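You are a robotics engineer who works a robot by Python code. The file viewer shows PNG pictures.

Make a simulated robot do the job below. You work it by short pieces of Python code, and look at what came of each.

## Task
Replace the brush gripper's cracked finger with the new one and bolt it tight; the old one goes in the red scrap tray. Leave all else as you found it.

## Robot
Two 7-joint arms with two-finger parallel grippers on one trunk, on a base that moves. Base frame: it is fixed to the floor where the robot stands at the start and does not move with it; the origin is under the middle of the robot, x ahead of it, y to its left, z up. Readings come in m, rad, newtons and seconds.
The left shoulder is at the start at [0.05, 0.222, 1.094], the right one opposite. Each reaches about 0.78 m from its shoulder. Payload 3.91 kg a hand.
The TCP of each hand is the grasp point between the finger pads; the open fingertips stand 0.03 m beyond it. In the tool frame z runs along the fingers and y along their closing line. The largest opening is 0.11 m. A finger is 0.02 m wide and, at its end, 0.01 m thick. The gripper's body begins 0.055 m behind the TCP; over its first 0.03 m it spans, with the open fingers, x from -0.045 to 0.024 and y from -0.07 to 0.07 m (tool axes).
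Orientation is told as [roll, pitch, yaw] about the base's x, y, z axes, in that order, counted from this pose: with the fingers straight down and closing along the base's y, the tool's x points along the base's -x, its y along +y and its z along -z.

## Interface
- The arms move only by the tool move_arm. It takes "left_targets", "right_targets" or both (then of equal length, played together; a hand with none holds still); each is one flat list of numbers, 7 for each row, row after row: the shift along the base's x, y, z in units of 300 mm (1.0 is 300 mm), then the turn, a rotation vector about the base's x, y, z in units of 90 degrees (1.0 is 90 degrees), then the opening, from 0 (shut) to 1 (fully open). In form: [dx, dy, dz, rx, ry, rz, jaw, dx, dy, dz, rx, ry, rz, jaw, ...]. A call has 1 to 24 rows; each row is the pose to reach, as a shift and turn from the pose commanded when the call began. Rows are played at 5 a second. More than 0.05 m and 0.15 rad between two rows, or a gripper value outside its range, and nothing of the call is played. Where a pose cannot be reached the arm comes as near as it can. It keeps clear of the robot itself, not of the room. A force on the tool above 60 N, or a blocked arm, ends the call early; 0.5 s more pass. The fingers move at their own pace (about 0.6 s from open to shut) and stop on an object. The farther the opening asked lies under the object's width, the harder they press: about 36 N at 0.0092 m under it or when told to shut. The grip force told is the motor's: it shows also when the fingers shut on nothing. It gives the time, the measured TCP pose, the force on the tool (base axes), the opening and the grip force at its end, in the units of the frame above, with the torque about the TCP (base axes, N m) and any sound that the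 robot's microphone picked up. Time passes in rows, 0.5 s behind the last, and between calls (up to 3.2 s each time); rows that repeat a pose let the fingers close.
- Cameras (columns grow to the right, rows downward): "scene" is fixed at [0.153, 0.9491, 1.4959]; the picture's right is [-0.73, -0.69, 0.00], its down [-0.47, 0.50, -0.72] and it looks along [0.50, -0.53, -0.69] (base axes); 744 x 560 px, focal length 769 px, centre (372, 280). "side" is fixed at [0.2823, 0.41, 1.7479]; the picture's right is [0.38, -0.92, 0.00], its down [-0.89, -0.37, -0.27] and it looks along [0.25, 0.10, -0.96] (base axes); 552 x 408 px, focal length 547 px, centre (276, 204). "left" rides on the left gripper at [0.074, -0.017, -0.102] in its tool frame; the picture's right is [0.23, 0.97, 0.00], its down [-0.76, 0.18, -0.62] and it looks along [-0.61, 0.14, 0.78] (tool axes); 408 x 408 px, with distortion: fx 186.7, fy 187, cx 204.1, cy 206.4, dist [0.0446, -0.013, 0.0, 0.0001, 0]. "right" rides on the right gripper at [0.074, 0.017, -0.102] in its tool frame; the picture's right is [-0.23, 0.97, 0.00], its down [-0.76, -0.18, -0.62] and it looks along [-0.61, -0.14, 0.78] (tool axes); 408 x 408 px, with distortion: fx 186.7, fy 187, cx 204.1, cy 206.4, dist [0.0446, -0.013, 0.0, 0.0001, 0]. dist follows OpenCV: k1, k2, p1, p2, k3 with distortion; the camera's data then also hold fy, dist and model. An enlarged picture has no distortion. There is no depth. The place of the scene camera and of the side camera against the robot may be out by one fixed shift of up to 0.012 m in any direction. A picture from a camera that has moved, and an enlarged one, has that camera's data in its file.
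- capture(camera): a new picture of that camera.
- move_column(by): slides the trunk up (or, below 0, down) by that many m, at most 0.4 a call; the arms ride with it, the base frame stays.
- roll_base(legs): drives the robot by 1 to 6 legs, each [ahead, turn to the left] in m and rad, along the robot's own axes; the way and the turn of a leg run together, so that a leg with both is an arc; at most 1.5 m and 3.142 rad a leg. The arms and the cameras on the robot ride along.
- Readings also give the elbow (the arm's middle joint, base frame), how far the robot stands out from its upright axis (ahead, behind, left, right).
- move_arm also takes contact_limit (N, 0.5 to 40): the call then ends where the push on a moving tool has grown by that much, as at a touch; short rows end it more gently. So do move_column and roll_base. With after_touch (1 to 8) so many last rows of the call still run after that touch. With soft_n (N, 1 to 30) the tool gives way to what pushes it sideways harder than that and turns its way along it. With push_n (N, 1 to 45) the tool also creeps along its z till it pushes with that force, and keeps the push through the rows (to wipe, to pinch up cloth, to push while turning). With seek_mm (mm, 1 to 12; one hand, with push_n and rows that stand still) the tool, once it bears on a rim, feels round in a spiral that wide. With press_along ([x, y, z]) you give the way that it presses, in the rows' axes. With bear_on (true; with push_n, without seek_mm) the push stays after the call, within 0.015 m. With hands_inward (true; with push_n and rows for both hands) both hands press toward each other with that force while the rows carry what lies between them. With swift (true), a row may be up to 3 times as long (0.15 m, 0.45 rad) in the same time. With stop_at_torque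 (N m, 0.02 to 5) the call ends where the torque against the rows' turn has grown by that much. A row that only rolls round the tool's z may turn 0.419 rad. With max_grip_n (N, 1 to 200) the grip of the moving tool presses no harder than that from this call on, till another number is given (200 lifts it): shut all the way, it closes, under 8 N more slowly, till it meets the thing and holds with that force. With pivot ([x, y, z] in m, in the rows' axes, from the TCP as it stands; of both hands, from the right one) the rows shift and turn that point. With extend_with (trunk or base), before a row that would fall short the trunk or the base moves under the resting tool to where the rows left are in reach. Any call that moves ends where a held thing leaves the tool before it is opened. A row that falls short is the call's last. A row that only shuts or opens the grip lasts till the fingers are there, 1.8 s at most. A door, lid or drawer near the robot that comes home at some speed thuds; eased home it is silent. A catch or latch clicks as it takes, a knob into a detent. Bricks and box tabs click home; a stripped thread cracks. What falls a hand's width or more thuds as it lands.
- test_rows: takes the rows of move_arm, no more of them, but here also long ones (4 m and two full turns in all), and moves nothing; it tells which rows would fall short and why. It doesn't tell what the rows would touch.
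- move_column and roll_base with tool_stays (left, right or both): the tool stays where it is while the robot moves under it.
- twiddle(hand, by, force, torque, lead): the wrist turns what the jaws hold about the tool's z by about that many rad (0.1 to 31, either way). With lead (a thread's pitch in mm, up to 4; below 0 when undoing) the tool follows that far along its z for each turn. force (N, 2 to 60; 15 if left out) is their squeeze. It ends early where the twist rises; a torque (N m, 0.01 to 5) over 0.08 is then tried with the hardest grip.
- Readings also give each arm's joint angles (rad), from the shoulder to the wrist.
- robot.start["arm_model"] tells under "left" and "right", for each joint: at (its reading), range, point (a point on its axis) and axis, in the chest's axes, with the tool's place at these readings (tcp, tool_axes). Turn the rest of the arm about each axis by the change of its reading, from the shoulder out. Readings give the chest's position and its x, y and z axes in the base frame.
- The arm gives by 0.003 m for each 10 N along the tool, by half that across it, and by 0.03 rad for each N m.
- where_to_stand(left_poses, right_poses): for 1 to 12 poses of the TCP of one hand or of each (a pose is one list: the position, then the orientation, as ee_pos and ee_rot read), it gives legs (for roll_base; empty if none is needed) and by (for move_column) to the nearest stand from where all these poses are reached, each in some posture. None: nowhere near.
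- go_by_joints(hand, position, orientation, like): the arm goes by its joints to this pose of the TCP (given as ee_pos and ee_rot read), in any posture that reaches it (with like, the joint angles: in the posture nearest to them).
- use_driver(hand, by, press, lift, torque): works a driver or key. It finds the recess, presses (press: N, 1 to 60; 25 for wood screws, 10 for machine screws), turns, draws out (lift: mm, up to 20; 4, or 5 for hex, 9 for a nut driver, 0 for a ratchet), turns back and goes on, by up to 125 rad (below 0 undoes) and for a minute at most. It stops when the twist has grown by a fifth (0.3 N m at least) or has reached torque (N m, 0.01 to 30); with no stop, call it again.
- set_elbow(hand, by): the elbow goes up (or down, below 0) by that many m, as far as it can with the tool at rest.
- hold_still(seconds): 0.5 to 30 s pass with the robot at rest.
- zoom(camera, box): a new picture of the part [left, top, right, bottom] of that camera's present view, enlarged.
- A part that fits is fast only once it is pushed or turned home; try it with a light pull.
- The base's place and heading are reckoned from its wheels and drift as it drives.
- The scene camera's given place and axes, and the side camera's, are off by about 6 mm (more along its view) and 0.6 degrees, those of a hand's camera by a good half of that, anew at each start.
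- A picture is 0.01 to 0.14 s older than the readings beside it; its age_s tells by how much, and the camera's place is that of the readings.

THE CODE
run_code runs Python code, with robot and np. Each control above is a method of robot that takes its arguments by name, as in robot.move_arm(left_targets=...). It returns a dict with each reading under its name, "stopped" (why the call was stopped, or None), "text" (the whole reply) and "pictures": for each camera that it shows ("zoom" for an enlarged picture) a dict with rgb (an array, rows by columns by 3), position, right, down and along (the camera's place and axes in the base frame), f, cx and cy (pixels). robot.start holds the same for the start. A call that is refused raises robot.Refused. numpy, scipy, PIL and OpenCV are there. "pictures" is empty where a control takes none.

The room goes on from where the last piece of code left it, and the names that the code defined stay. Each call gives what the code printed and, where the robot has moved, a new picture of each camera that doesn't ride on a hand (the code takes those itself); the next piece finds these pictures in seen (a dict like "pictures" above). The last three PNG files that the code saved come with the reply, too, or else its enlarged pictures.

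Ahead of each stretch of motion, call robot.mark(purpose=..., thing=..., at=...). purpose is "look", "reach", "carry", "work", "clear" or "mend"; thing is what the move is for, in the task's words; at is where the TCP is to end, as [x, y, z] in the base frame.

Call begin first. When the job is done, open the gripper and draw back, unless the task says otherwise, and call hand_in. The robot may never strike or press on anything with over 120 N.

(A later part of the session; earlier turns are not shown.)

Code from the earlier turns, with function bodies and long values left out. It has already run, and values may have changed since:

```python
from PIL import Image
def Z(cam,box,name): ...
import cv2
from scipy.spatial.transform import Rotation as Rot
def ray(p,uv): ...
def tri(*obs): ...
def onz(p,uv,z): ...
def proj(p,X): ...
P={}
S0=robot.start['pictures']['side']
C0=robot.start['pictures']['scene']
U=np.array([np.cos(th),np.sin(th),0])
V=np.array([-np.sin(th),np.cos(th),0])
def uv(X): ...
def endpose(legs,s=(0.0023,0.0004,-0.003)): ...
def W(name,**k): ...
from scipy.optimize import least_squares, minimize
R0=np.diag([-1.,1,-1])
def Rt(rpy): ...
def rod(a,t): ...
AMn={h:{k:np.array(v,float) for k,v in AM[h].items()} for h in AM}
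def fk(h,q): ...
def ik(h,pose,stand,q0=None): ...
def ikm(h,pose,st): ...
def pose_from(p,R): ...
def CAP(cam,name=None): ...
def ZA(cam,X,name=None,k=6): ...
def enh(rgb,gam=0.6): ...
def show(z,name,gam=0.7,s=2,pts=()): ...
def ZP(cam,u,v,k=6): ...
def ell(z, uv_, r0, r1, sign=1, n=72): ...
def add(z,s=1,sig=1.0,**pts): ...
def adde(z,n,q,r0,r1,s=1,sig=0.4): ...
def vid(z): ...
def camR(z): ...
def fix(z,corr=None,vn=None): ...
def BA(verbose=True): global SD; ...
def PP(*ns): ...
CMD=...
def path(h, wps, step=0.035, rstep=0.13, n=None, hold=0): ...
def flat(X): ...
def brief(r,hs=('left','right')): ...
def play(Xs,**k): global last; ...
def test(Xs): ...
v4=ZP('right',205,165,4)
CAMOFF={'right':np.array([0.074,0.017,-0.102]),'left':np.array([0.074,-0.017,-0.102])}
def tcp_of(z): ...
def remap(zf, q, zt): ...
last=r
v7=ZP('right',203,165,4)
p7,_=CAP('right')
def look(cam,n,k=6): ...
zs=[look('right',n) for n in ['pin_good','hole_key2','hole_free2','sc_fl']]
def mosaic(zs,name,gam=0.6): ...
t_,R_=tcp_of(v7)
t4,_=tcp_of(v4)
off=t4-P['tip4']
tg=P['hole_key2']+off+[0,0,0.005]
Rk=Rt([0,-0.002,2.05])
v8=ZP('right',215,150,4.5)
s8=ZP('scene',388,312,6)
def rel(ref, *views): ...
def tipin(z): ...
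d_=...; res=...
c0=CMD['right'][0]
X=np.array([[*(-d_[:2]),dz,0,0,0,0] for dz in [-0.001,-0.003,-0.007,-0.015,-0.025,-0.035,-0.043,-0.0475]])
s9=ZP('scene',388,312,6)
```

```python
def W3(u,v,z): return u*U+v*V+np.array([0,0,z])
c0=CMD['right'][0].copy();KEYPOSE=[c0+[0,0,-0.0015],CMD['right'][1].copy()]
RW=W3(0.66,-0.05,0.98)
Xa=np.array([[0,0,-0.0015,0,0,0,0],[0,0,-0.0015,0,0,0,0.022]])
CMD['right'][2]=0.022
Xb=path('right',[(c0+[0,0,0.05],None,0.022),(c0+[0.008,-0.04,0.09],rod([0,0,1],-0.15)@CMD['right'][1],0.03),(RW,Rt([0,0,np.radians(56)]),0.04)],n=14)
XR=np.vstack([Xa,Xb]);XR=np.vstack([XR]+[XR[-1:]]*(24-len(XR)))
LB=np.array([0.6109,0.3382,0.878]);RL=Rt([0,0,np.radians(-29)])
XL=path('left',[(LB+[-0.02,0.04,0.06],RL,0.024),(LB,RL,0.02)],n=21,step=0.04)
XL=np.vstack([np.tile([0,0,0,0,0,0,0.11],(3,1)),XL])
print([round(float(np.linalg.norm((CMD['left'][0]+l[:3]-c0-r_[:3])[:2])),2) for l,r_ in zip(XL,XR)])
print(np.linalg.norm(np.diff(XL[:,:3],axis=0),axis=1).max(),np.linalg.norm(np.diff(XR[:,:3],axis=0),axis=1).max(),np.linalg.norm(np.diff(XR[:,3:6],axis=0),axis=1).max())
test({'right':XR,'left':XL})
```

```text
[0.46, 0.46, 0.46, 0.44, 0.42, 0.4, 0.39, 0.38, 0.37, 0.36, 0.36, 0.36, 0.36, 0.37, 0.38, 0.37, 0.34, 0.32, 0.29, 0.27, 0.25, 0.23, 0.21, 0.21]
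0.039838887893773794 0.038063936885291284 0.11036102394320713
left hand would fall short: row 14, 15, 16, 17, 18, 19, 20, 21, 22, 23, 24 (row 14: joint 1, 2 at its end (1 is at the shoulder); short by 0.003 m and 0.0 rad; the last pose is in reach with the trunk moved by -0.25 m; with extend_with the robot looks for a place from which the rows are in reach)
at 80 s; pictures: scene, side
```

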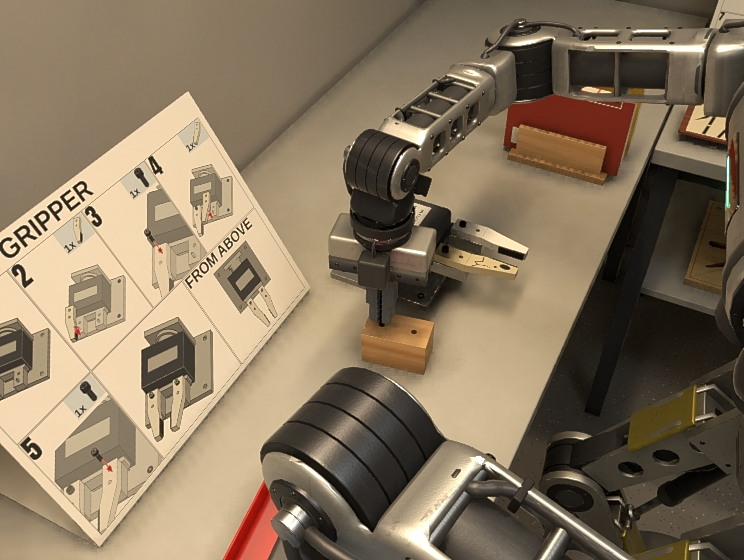

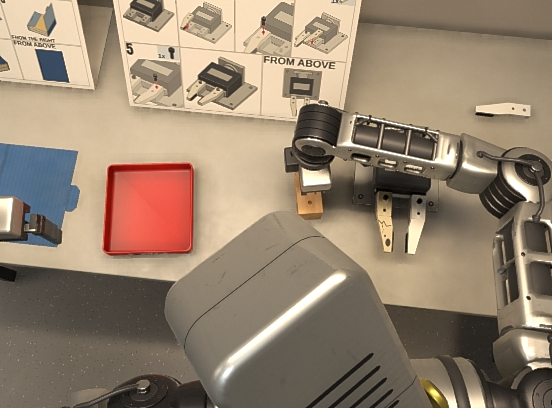

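```python
CH=np.array([0.2059,0.2956,1.094]);RB=rod([0,0,1],0.4285)
def wfk(h,q):
    x,R_,pts=fk(h,q);return CH+RB@x,RB@R_,CH+pts@RB.T
def wik(h,p,R,q0,ez=None):
    lo,hi=AMn[h]['range'].T
    def res(q):
        x,Rr,pts=wfk(h,q);return np.r_[(x-p)*100,Rot.from_matrix(Rr@R.T).as_rotvec()*30,(pts[3][2]-ez)*3 if ez else 0]
    s=least_squares(res,np.clip(q0,lo+1e-3,hi-1e-3),bounds=(lo,hi));return s.x,np.linalg.norm(s.fun[:6])*10
qL=np.array(last['left_joint angles']);print(wfk('left',qL)[0],last['left_ee_pos'],wfk('right',np.array(last['right_joint angles']))[0],last['right_ee_pos'],last['chest position'])
def segd(a0,a1,b0,b1):
    A=a0+np.linspace(0,1,60)[:,None]*(a1-a0);B=b0+np.linspace(0,1,200)[:,None]*(b1-b0);return np.linalg.norm(A[:,None]-B[None],axis=2).min()
for ez in [1.1,1.15,1.18,1.2]:
    q,e_=wik('left',np.array([0.611,0.338,0.862]),RL,np.array([1.45,-0.13,-1.58,1.38,1.45,-1.55,0.5]),ez);pts=wfk('left',q)[2]
    print(ez,q,round(e_,2),pts[3],[round(segd(pts[i],pts[j],C0['position'],P['bolt_old']),3) for i,j in ((1,3),(3,5))])
LB=np.array([0.6109,0.3382,0.89])
qg,e_=wik('left',LB,RL,np.array([1.45,-0.13,-1.58,1.38,1.45,-1.55,0.5]),1.18);print(qg,e_)
for t in np.linspace(0,1,11):
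    x,R_,pts=wfk('left',qL+(qg-qL)*t);print(round(t,1),uv(x+R_[:,2]*0.03),R_[:,2],uv(pts[5]))
print('board',[uv(tri((fix({**S0,'cam':'side'}),s_),(fix({**C0,'cam':'scene'}),c_))[0]) for s_,c_ in [((341,125),(310,291))]],uv(onz(C0,(190,92),1.05)),uv(onz(C0,(190,92),1.0)))
```

```text
[0.2928 0.8195 1.0218] [0.2933, 0.8201, 1.0213] [0.5928 0.4778 0.8532] [0.5929, 0.4769, 0.8531] [0.2058, 0.2955, 1.093]
1.1 [ 1.6038 -0.1749 -1.7528  1.3123  1.651  -1.3979  0.5424] 0.0 [0.452  0.5742 1.1   ] [np.float64(0.01), np.float64(0.021)]
1.15 [ 1.7956 -0.232  -1.9771  1.3123  1.9214 -1.1999  0.4975] 0.0 [0.4496 0.5564 1.15  ] [np.float64(0.054), np.float64(0.062)]
1.18 [ 1.9203 -0.2949 -2.126   1.3123  2.1279 -1.0739  0.4298] 0.0 [0.4442 0.5358 1.18  ] [np.float64(0.085), np.float64(0.094)]
1.2 [ 2.0136 -0.357  -2.2403  1.3123  2.3099 -0.9849  0.3513] 0.0 [0.4379 0.5154 1.2   ] [np.float64(0.109), np.float64(0.121)]
[ 1.9069 -0.2415 -2.0062  1.3232  2.048  -1.1845  0.4612] 6.1141015752347695e-12
0.0 [0.5074 0.7071 0.9918] [ 0.0002  0.0005 -1.    ] [0.5073 0.7069 1.2118]
0.1 [0.5499 0.6694 0.9536] [ 0.1073 -0.1951 -0.9749] [0.539  0.7172 1.168 ]
0.2 [0.5951 0.6154 0.9272] [ 0.1605 -0.3637 -0.9176] [0.5832 0.7021 1.1291]
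0.3 [0.636  0.5485 0.9129] [ 0.1581 -0.4939 -0.8551] [0.6325 0.6625 1.101 ]
0.4 [0.6671 0.4734 0.9079] [ 0.1107 -0.5765 -0.8096] [0.6786 0.602  1.086 ]
0.5 [0.685  0.3961 0.9076] [ 0.0371 -0.6057 -0.7948] [0.7138 0.5264 1.0824]
0.6 [0.6899 0.3229 0.9068] [-0.0399 -0.5788 -0.8145] [0.7334 0.4428 1.086 ]
0.7 [0.6855 0.2595 0.9015] [-0.0979 -0.497  -0.8622] [0.7363 0.3586 1.0912]
0.8 [0.678  0.21   0.8901] [-0.1178 -0.3655 -0.9233] [0.725  0.2802 1.0933]
0.9 [0.6744 0.1762 0.8746] [-0.0868 -0.1946 -0.977 ] [0.7046 0.2121 1.0896]
1.0 [0.6805 0.1567 0.86  ] [ 0. -0. -1.] [0.6804 0.1567 1.08  ]
board [array([0.8422, 0.24  , 0.7569])] [0.9485 0.2767 1.05  ] [1.0091 0.2101 1.    ]
at 80 s; pictures: none, as the robot has not moved
```

```python
XR=XR[:16]
x,R_,_=wfk('left',qL+(qg-qL)*0.1)
XL=path('left',[(x,R_,0.02)],n=6);XL=np.vstack([np.tile([0,0,0,0,0,0,0.11],(10,1)),XL])
test({'right':XR,'left':XL})
robot.mark(purpose="clear",thing="hex key (left in its block)",at=[float(v) for v in RW])
r=play({'right':XR,'left':XL})
qL=np.array(last['left_joint angles'])
for t in np.linspace(0,1,11):
    x,R_,pts=wfk('left',qL+(qg-qL)*t);print(round(t,1),uv(x+R_[:,2]*0.03),R_[:,2],uv(pts[5]))
p9,_=CAP('right','a.png');p9['cam']='right'
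```

```text
every row is in reach
t 84.0 stopped None
right [0.6473, 0.1341, 0.979] [-0.004, -0.006, 0.981] F [-1.1, -0.4, 0.3] T [-0.01, -0.07, -0.01] w 0.0396 0.1 q [1.513, 1.396, -1.222, 2.159, 1.723, -1.815, 0.227] err [-0.9  0.2 -1. ]
left [0.3432, 0.8016, 0.9825] [-0.223, -0.022, 0.397] F [0.6, 0.3, 0.4] T [0.01, -0.01, 0.0] w 0.0203 0.1 q [0.602, 1.653, -0.398, 1.932, 1.916, -1.646, 0.326] err [ 2.3  0.7 -0.3]
  > left joints allow a turn about the tool's z of: [3.316, -3.316]
  > right joints allow a turn about the tool's z of: [2.793, -3.142]
0.0 [0.5505 0.6691 0.9545] [ 0.1077 -0.1962 -0.9746] [0.5396 0.7171 1.1689]
0.1 [0.5876 0.6246 0.9268] [ 0.1726 -0.3632 -0.9156] [0.5731 0.7118 1.1283]
0.2 [0.6247 0.5668 0.9099] [ 0.188  -0.4998 -0.8455] [0.6152 0.6839 1.0959]
0.3 [0.6562 0.4994 0.9029] [ 0.1573 -0.5984 -0.7856] [0.6592 0.6354 1.0757]
0.4 [0.6776 0.427  0.9026] [ 0.0927 -0.6527 -0.7519] [0.6976 0.5706 1.0681]
0.5 [0.6873 0.3552 0.9047] [ 0.0123 -0.6582 -0.7527] [0.7246 0.4951 1.0703]
0.6 [0.6864 0.2895 0.9045] [-0.0637 -0.6129 -0.7876] [0.737  0.4152 1.0778]
0.7 [0.6792 0.2347 0.8988] [-0.1158 -0.5175 -0.8478] [0.735  0.3371 1.0854]
0.8 [0.6718 0.194  0.8873] [-0.128  -0.3767 -0.9175] [0.7217 0.2659 1.0891]
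0.9 [0.6706 0.1686 0.8725] [-0.0902 -0.1995 -0.9757] [0.7018 0.2053 1.0872]
1.0 [0.6805 0.1567 0.86  ] [ 0. -0. -1.] [0.6804 0.1567 1.08  ]
at 84 s; pictures: scene, side, a.png
```

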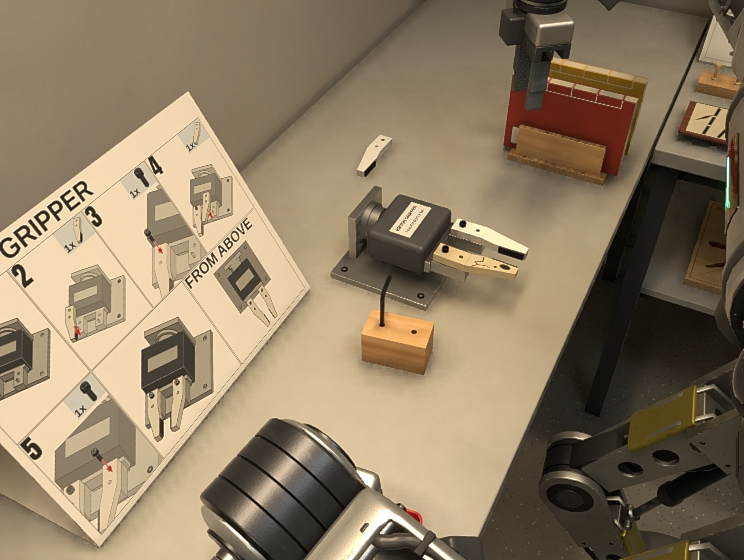

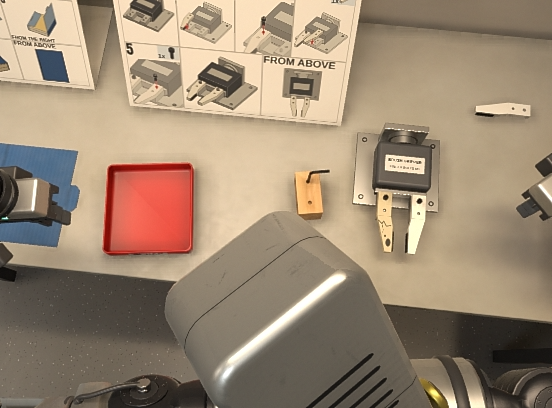

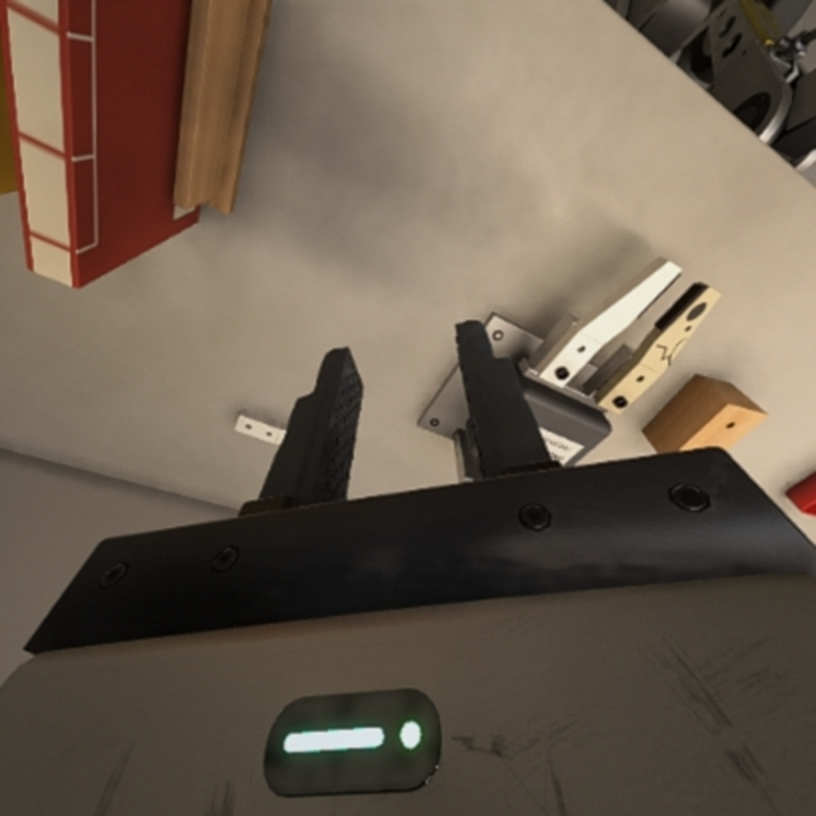

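```python
zs=[look('right',n) for n in ['pin_good','new_pin','good_tipR']];mosaic(zs,'c.png')
robot.mark(purpose="reach",thing="loosened finger bolt",at=[float(v) for v in LB])
r=robot.go_by_joints(hand='left',position=[float(v) for v in LB],orientation=[0,0,float(np.radians(-29))],like=[float(v) for v in qg]);last=r
CMD['left']=[LB.copy(),RL.copy(),0.02];brief(r)
pl,_=CAP('left','a.png');pl['cam']='left';print(pl['position'],LB+RL@CAMOFF['left'])
s10=ZP('scene',455,243,6);show(s10,'b.png',gam=0.5,s=1.5)
```

```text
[204.0388 202.7861]
[203.1349 206.0676]
[208.1252 203.7524]
t 88.0 stopped None
left [0.6094, 0.3384, 0.8899] [0.002, 0.003, -0.508] F [1.1, 0.6, 0.8] T [0.0, -0.02, 0.02] w 0.0203 0.0 q [1.857, -0.222, -1.946, 1.323, 1.969, -1.237, 0.489] err [-1.5  0.2 -0.1]
right [0.6475, 0.1346, 0.9791] [-0.006, -0.005, 0.982] F [-0.1, -0.7, -0.4] T [0.0, 0.0, -0.02] w 0.0396 0.0 q [1.555, 1.395, -1.272, 2.159, 1.723, -1.806, 0.227] err [-0.7  0.7 -0.9]
[0.5391 0.358  0.9913] [0.5379 0.3592 0.992 ]
at 88 s; pictures: scene, side, c.png, a.png, b.png
```

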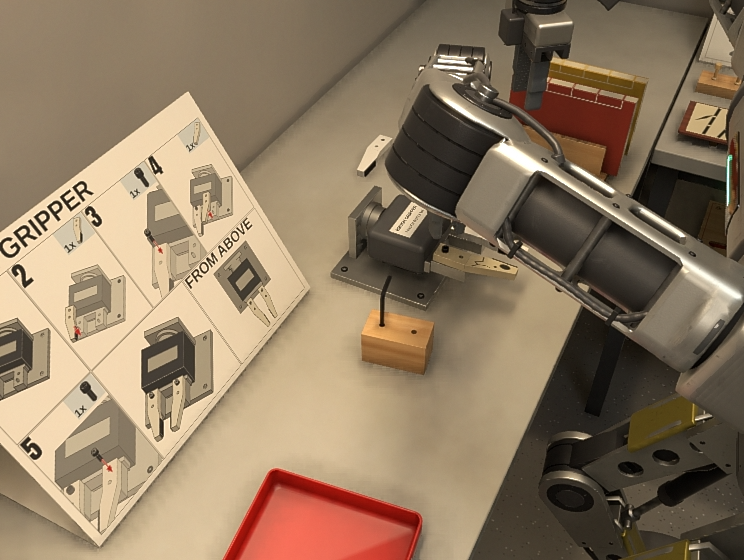

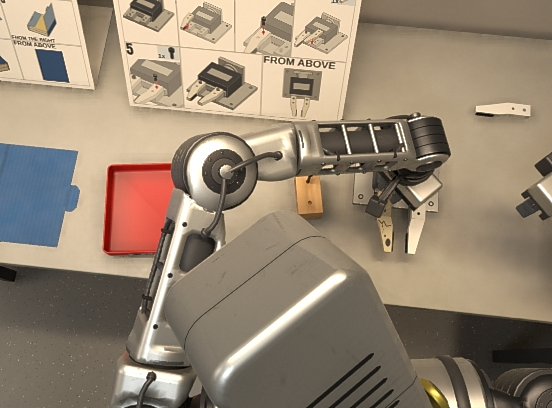

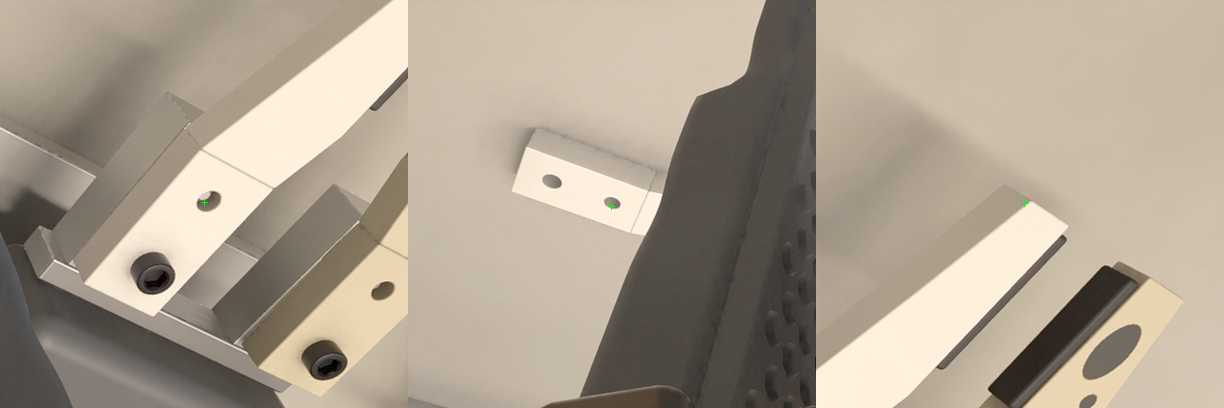

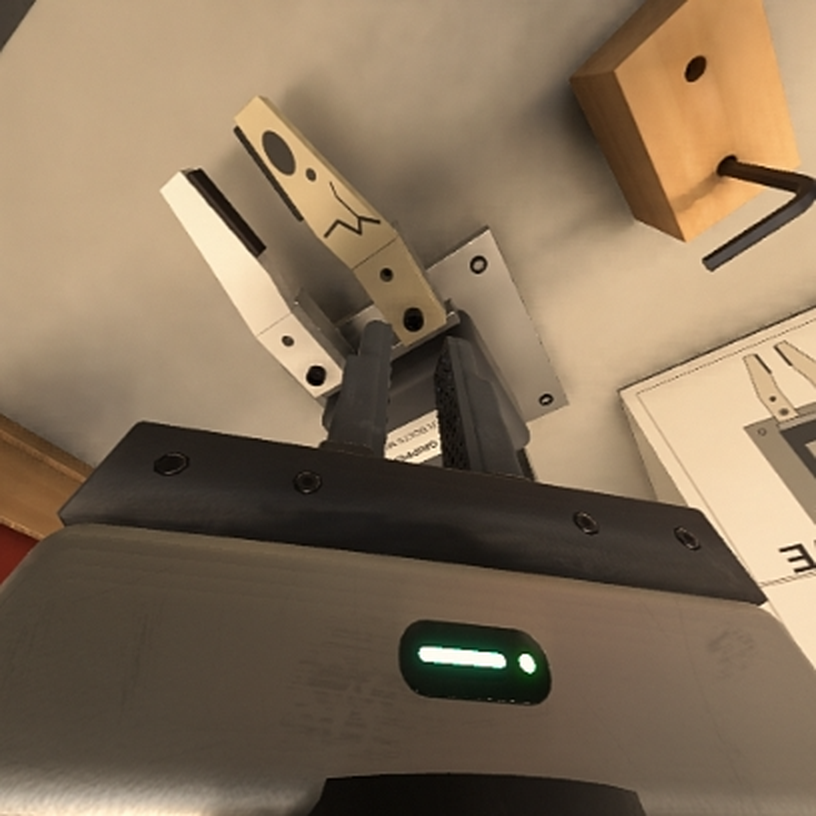

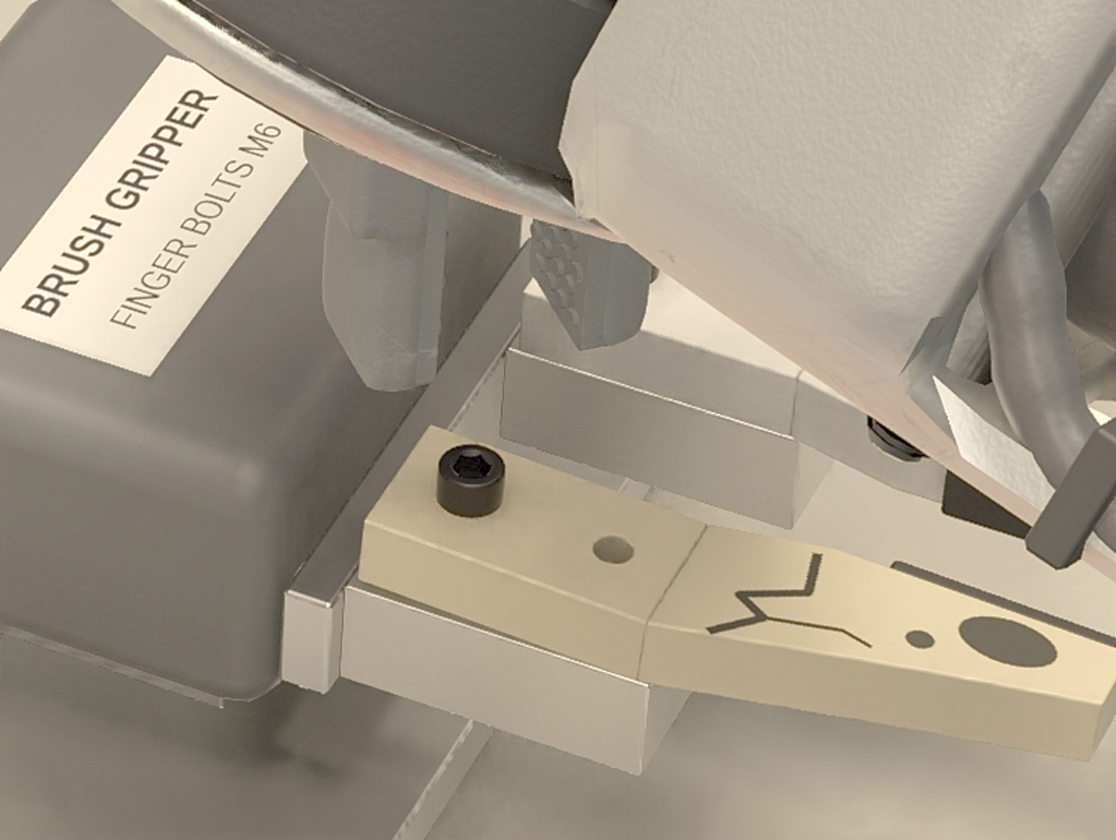

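```python
add(zs[0][0],pin_good=(209,201),good_backR=(85,282),bolt_up=(327,364));adde(zs[1][0],'new_pin',(204,202.5),3,12);adde(zs[1][0],'new_bolt',(144,181),4,14);add(zs[2][0],good_tipR=(212,201))
l1=ZP('left',207,160,5);r10=ZP('right',312,205,6)
zl=[look('left',n) for n in ['pin_good','good_tipR','sc_fl','sc_bl']];mosaic(zl,'c.png')
show(l1,'a.png',gam=0.45);show(r10,'b.png',gam=0.45);print(r10['position'],zs[0][0]['position'])
```

```text
new_pin [204.2618 202.9745] (11.0, 16.9, 108, 0.05)
new_bolt [144.0764 181.4436] (13.1, 20.3, 110, 0.02)
[204.5034 201.9033]
[203.2401 201.13  ]
[204.5514 200.2549]
[203.3779 203.8105]
[0.5914 0.083  1.0805] [0.5902 0.0819 1.0808]
at 88 s; pictures: c.png, a.png, b.png
```

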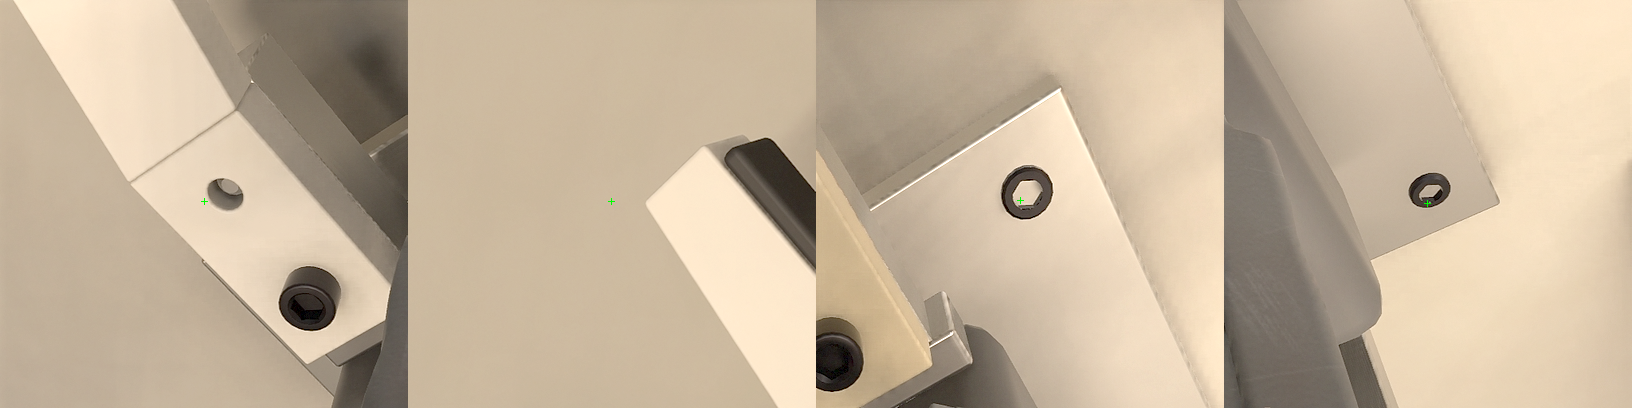

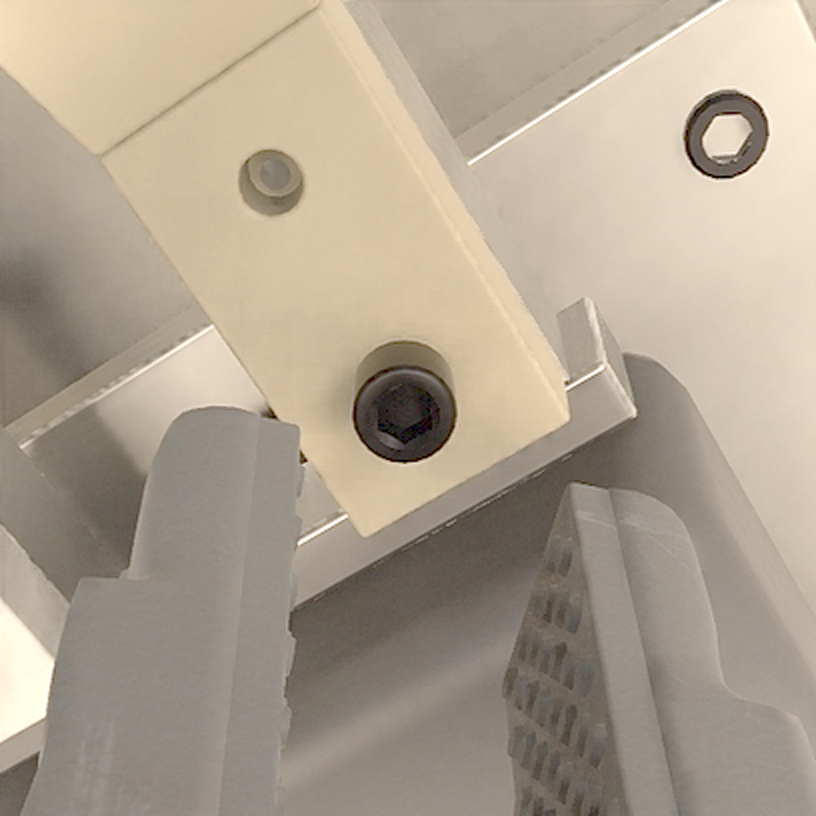

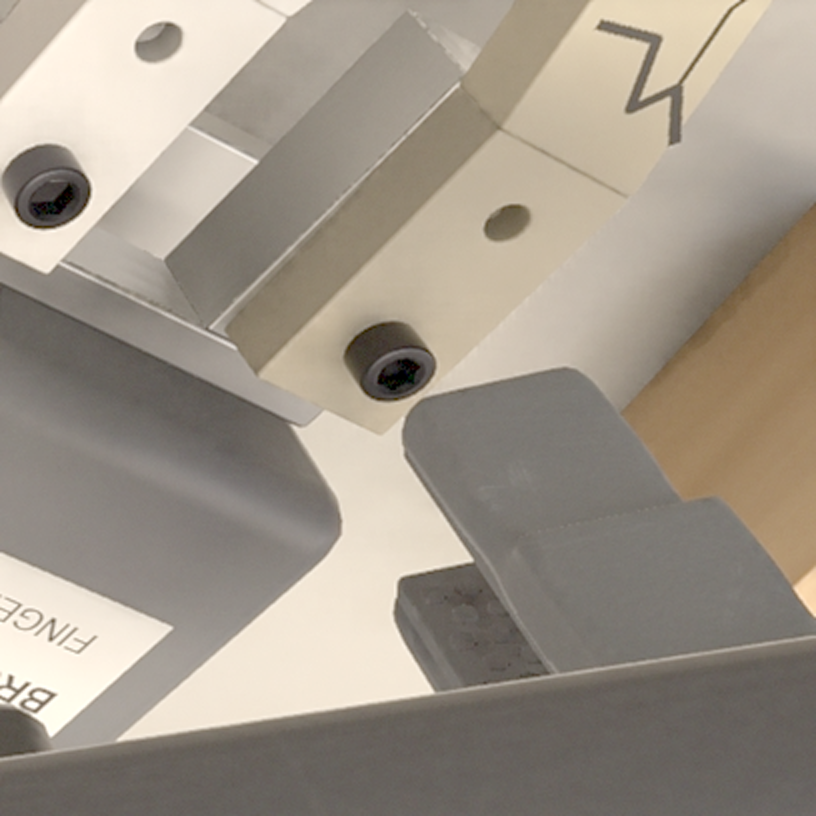

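```python
add(zl[0][0],pin_good=(225.7,194.3),good_backR=(307,364));add(zl[1][0],good_tipR=(237,204));add(zl[2][0],sc_fl=(211.3,193),pl_fl=(244,88));add(zl[3][0],sc_bl=(206,191.5),pl_bl=(276,202))
add(l1,s=2,bolt_up=(405,414),La=(298,425),Lb=(571,484));add(s10,s=1.5,bolt_up=(471.5,465.5),La=(582,349),Lb=(434,382));add(r10,s=2,bolt_up=(398,374),pin_good=(158.5,42))
BA();PP('bolt_old','bolt_up','La','Lb','new_pin','new_bolt')
mid=(P['La']+P['Lb'])/2;print(RL.T@(P['Lb']-P['La']))
tc=mid-RL@[0.0096,0,0];print('fingertip centre',tc,'minus bolt',(tc-P['bolt_up'])*1000,tcp_of(l1)[0])
```

```text
scene [-4.2 -0.5  9.8  1.8 -3.5  4.4] [1.6 1.6 1.9 1.5 1.7 1.4]
side [-5.  -5.  -6.2 -0.8  3.2  2.9] [1.9 2.1 2.  2.1 2.  1.5]
right [ 0.6 -1.9  4.2 -6.6  2.1  0.7] [0.4 0.8 0.9 1.8 1.6 1.4]
left [-2.3  1.2 -3.3 -3.2  0.5  5.5] [0.8 0.9 1.  2.7 2.6 2.2]
rms 0.42417682598294876
bolt_old [0.6108 0.3384 0.8319] [0.3 0.3 1.1]
bolt_up [0.6108 0.3385 0.8336] [0.3 0.3 1.1]
La [0.5971 0.3332 0.8602] [0.4 0.5 1.2]
Lb [0.6082 0.3525 0.8598] [0.4 0.4 1.1]
new_pin [0.8993 0.1613 0.7715] [0.8 0.7 1.3]
new_bolt [0.9048 0.14   0.7715] [0.8 0.7 1.3]
[-0.0003  0.0222  0.0004]
fingertip centre [0.6111 0.3382 0.86  ] minus bolt [ 0.3062 -0.31   26.3854] [0.612  0.3371 0.8893]
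at 88 s; pictures: none, as the robot has not moved
```

```python
tg=CMD['left'][0]+[-0.0003,0.0003,-0.0308]
robot.mark(purpose="reach",thing="loosened finger bolt",at=[float(v) for v in tg])
r=play({'left':path('left',[(tg,None,0.017)],step=0.012)})
l2=ZP('left',207,170,5);r11=ZP('right',312,205,6);s11=ZP('scene',455,243,6)
show(l2,'a.png',gam=0.45);show(r11,'b.png',gam=0.45);show(s11,'c.png',gam=0.5,s=1.5)
```

```text
t 89.3 stopped None
left [0.6085, 0.3379, 0.8596] [0.003, 0.003, -0.505] F [0.6, -0.4, -0.1] T [0.0, 0.02, 0.02] w 0.0173 0.1 q [1.796, -0.232, -1.984, 1.323, 1.92, -1.192, 0.506] err [-2.1 -0.6  0.4]
  > left joints allow a turn about the tool's z of: [3.491, -2.618]
at 89 s; pictures: scene, side, a.png, b.png, c.png
```

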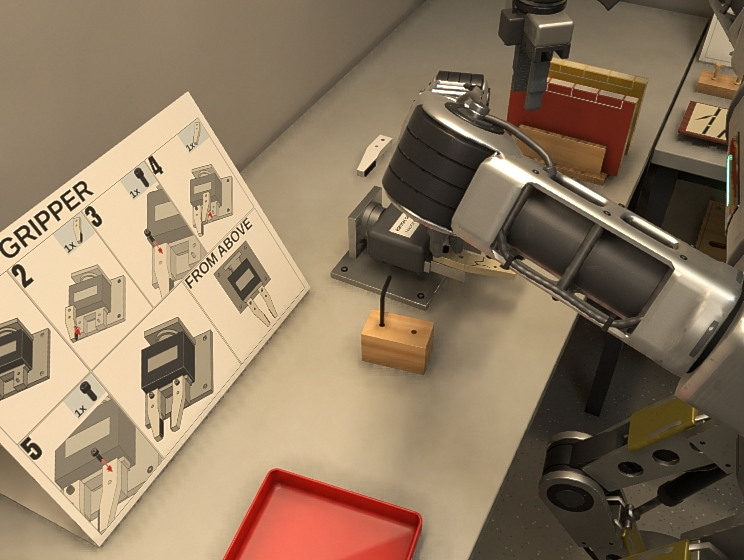

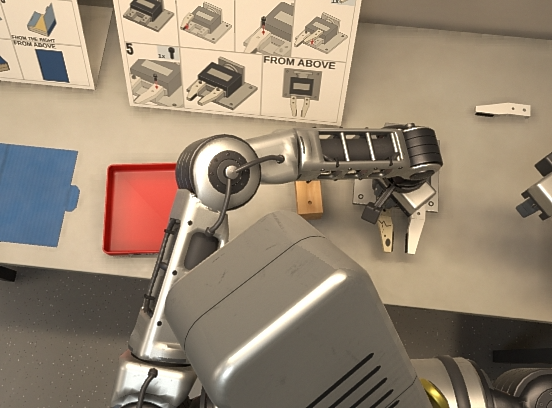

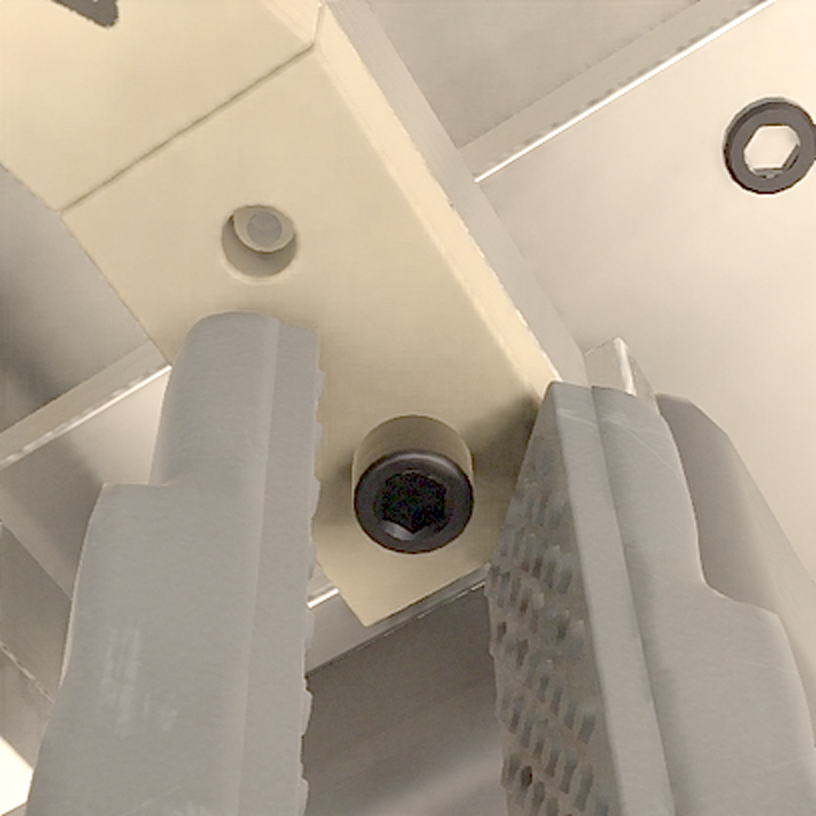

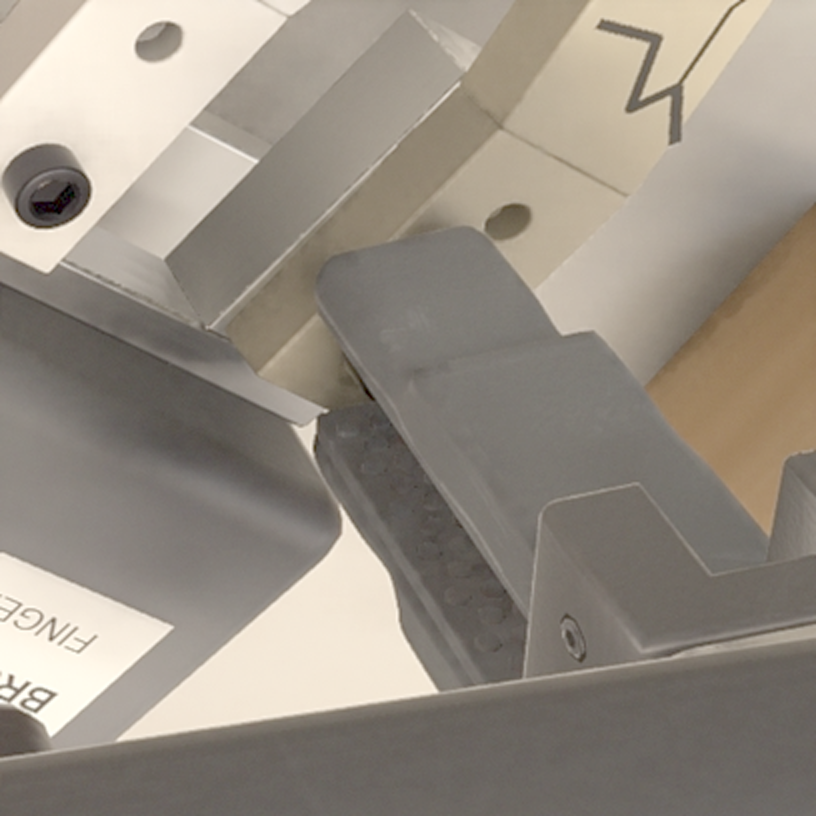

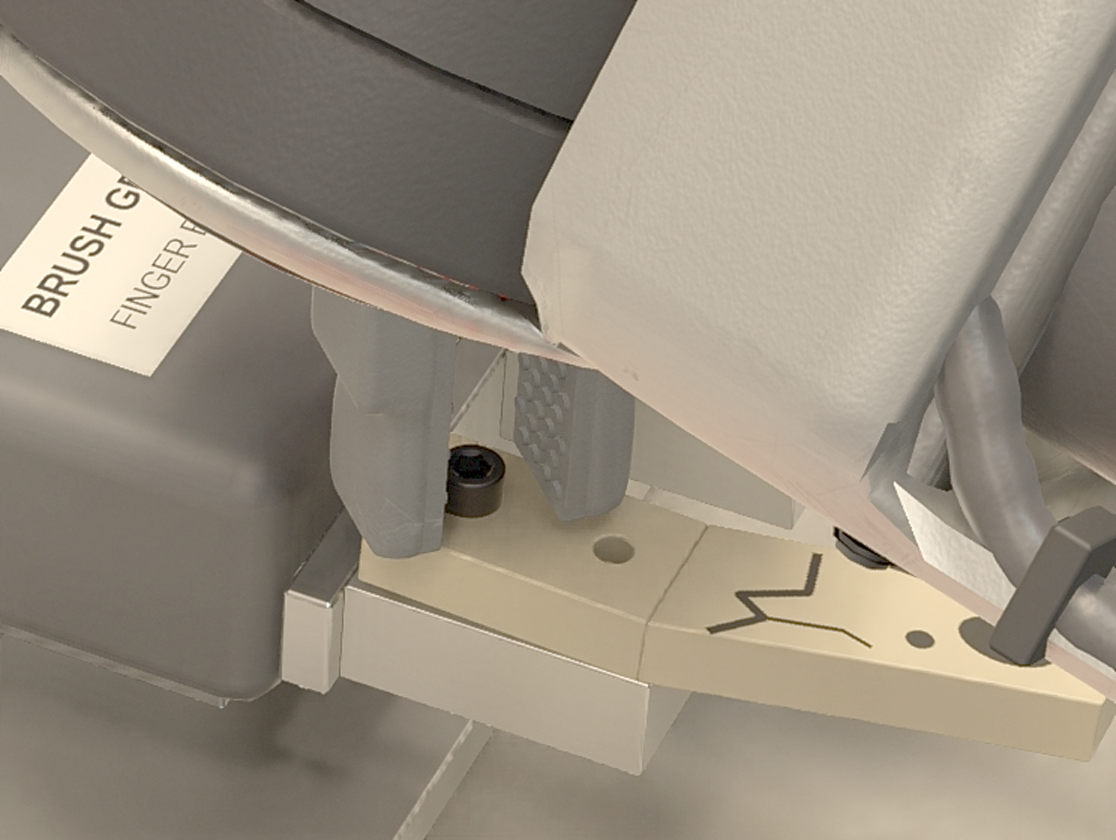

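```python
d_,res=rel('bolt_up',(l2,np.array((414,501))/2,np.array(((318+552)/2,(329+381)/2))/2),(s11,np.array((471.5,465.5))/1.5,np.array(((440+563)/2,(548+520)/2))/1.5))
e_=d_-RL@[0.0096,0,0];print(e_*1000,res)
assert np.linalg.norm(e_[:2])<0.001
robot.mark(purpose="work",thing="finger bolt (spin out by hand)",at=[0.6108,0.3384,0.866])
r=robot.twiddle(hand='left',by=-12.5,force=15,lead=-1);last=r
def sync(h,r): CMD[h]=[np.array(r[h+'_ee_pos']),Rt(r[h+'_ee_rot']),r[h+'_grip_width']]
sync('left',r);brief(r,['left'])
l3=ZP('left',207,170,5);r12=ZP('right',316,195,5);s12=ZP('scene',470,250,6)
show(l3,'a.png',gam=0.45);show(r12,'b.png',gam=0.45);show(s12,'c.png',gam=0.5,s=1.5)
```

```text
[-1.3223 -0.1092 -4.3886] [0.09, 0.09]
Traceback (most recent call last):
  File "code33", line 4, in <module>
    assert np.linalg.norm(e_[:2])<0.001
           ^^^^^^^^^^^^^^^^^^^^^^^^^^^^
AssertionError
at 89 s; pictures: none, as the robot has not moved
```

```python
robot.mark(purpose="work",thing="finger bolt (spin out by hand)",at=[0.6108,0.3384,0.866])
r=play({'left':np.array([[0.0012,0.0001,0,0,0,0,0.0135]])})
l2b=ZP('left',207,170,5)
r=robot.twiddle(hand='left',by=-12.5,force=15,lead=-1);last=r
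def sync(h,r): CMD[h]=[np.array(r[h+'_ee_pos']),Rt(r[h+'_ee_rot']),r[h+'_grip_width']]
sync('left',r);brief(r,['left'])
l3=ZP('left',207,170,5);r12=ZP('right',316,195,5);s12=ZP('scene',470,250,6)
Image.fromarray(cv2.resize(np.hstack([enh(l2b['rgb'],0.45),enh(l3['rgb'],0.45)]),None,fx=2,fy=2,interpolation=cv2.INTER_CUBIC)).save('a.png');show(r12,'b.png',gam=0.45);show(s12,'c.png',gam=0.5,s=1.5)
```

```text
t 89.9 stopped None
left [0.6103, 0.3387, 0.8594] [0.002, 0.002, -0.508] F [-0.3, -0.2, 0.3] T [-0.03, 0.01, 0.01] w 0.0132 0.0 q [1.794, -0.234, -1.984, 1.314, 1.922, -1.194, 0.501] err [-1.5  0.1  0.2]
  > left joints allow a turn about the tool's z of: [3.491, -2.618]
t 120.1 stopped None
left [0.6128, 0.3367, 0.8625] [0.01, -0.006, -0.557] F [0.2, 0.3, 0.0] T [0.02, -0.01, 0.02] w 0.0165 0.0 q [1.306, -0.173, -1.408, 1.319, 1.251, -1.703, 0.466] err [0. 0. 0.]
  > fingers rolled: -12.497
  > strokes: 6
at 120 s; pictures: scene, side, a.png, b.png, c.png
```

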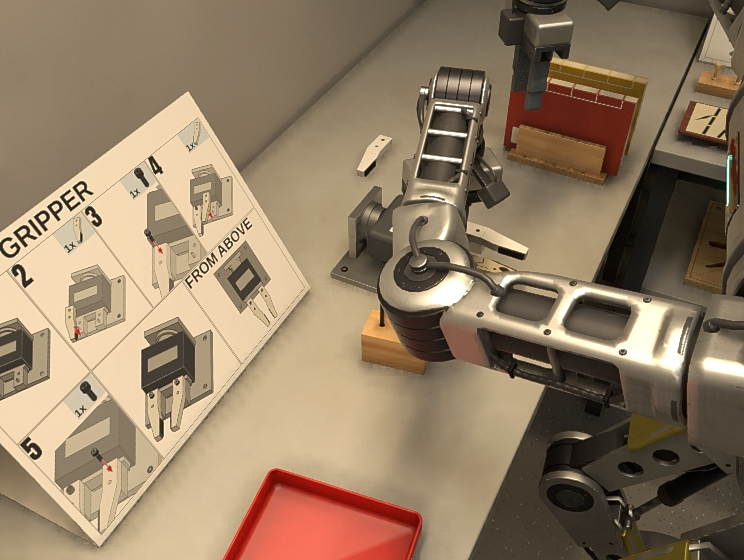

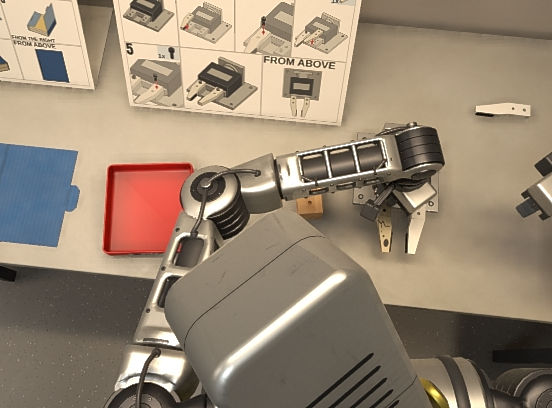

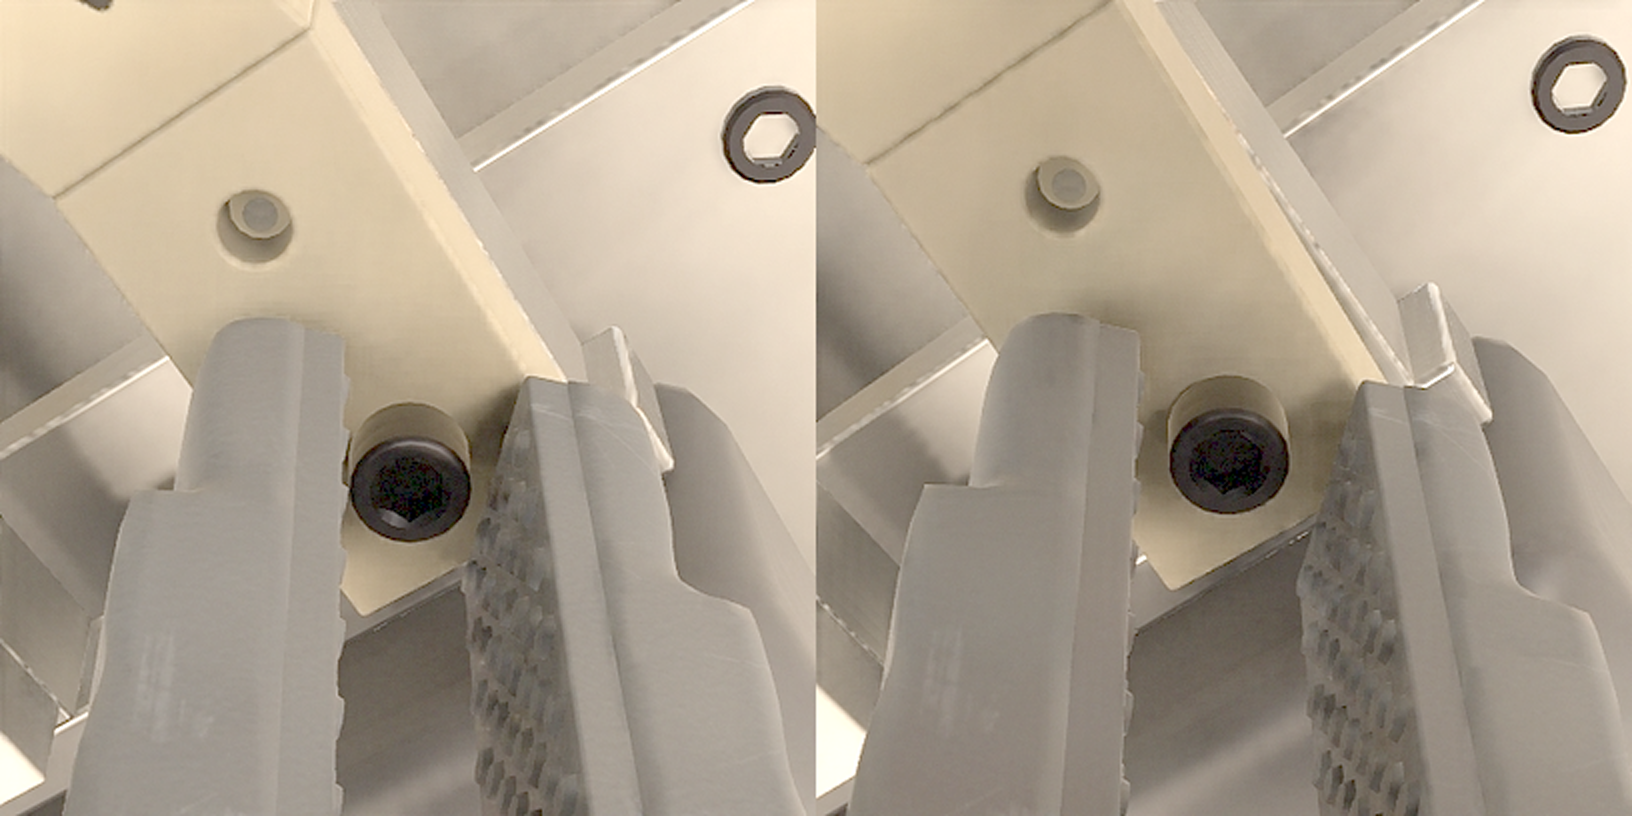

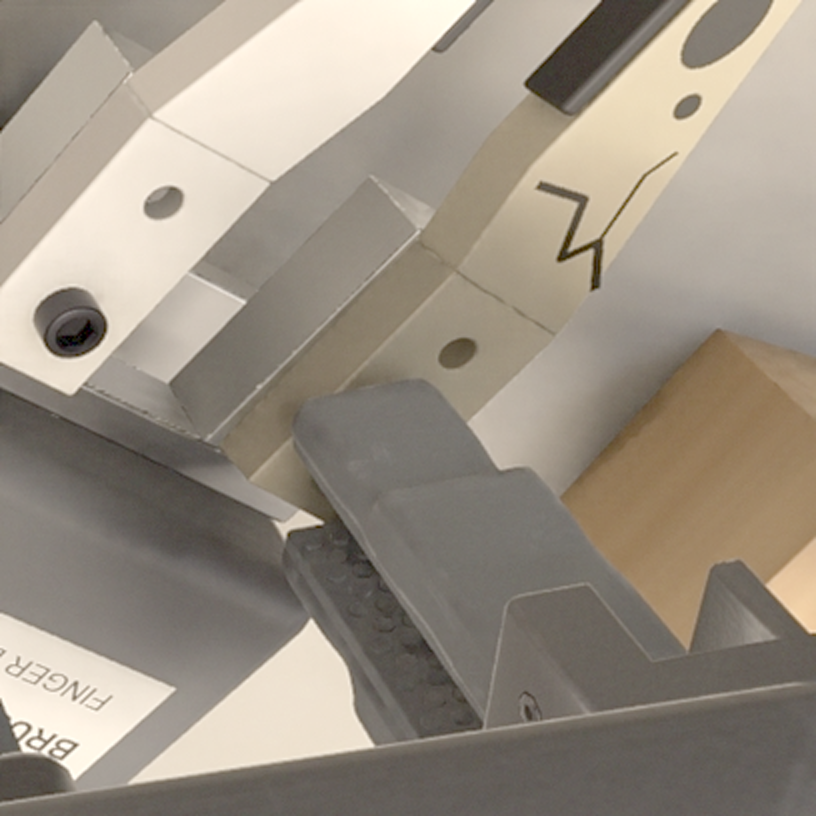

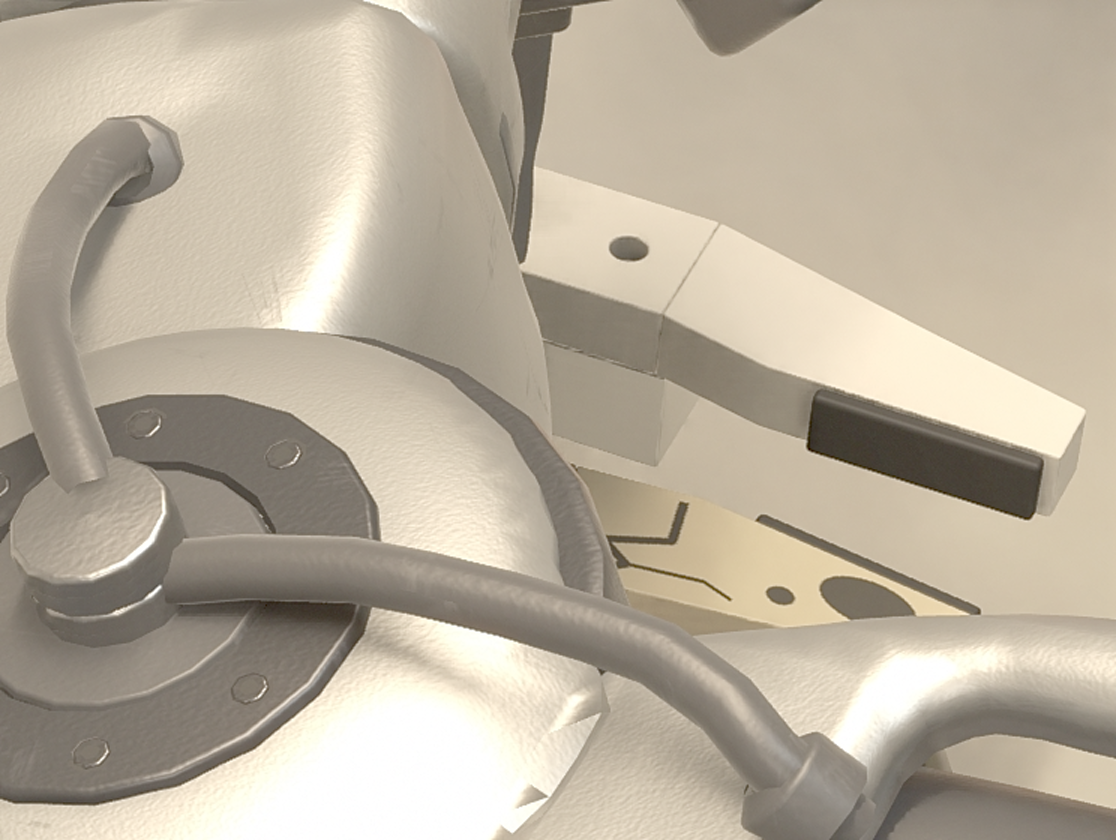

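```python
def dotpos(zr,qr,zs_,qs):
    c1,_=ell(zr,qr,3,11);c2,_=ell(zs_,qs,3,14);X,res=tri((fix(zr),c1),(fix(zs_),c2));return X,res
print(r12['position'],r10['position'])
add(r12,s=2,pin_good=(164,203))
zl=[look('left',n) for n in ['pin_good','good_tipR','sc_fl','sc_bl']];mosaic(zl,'c.png')
sd1=ZP('side',398,225,6);show(sd1,'b.png',s=1.5)
```

```text
[0.5914 0.0831 1.0805] [0.5914 0.083  1.0805]
[200.5407 205.8274]
[203.8262 202.9183]
[206.2149 203.3218]
[206.7183 201.6344]
at 120 s; pictures: c.png, b.png
```

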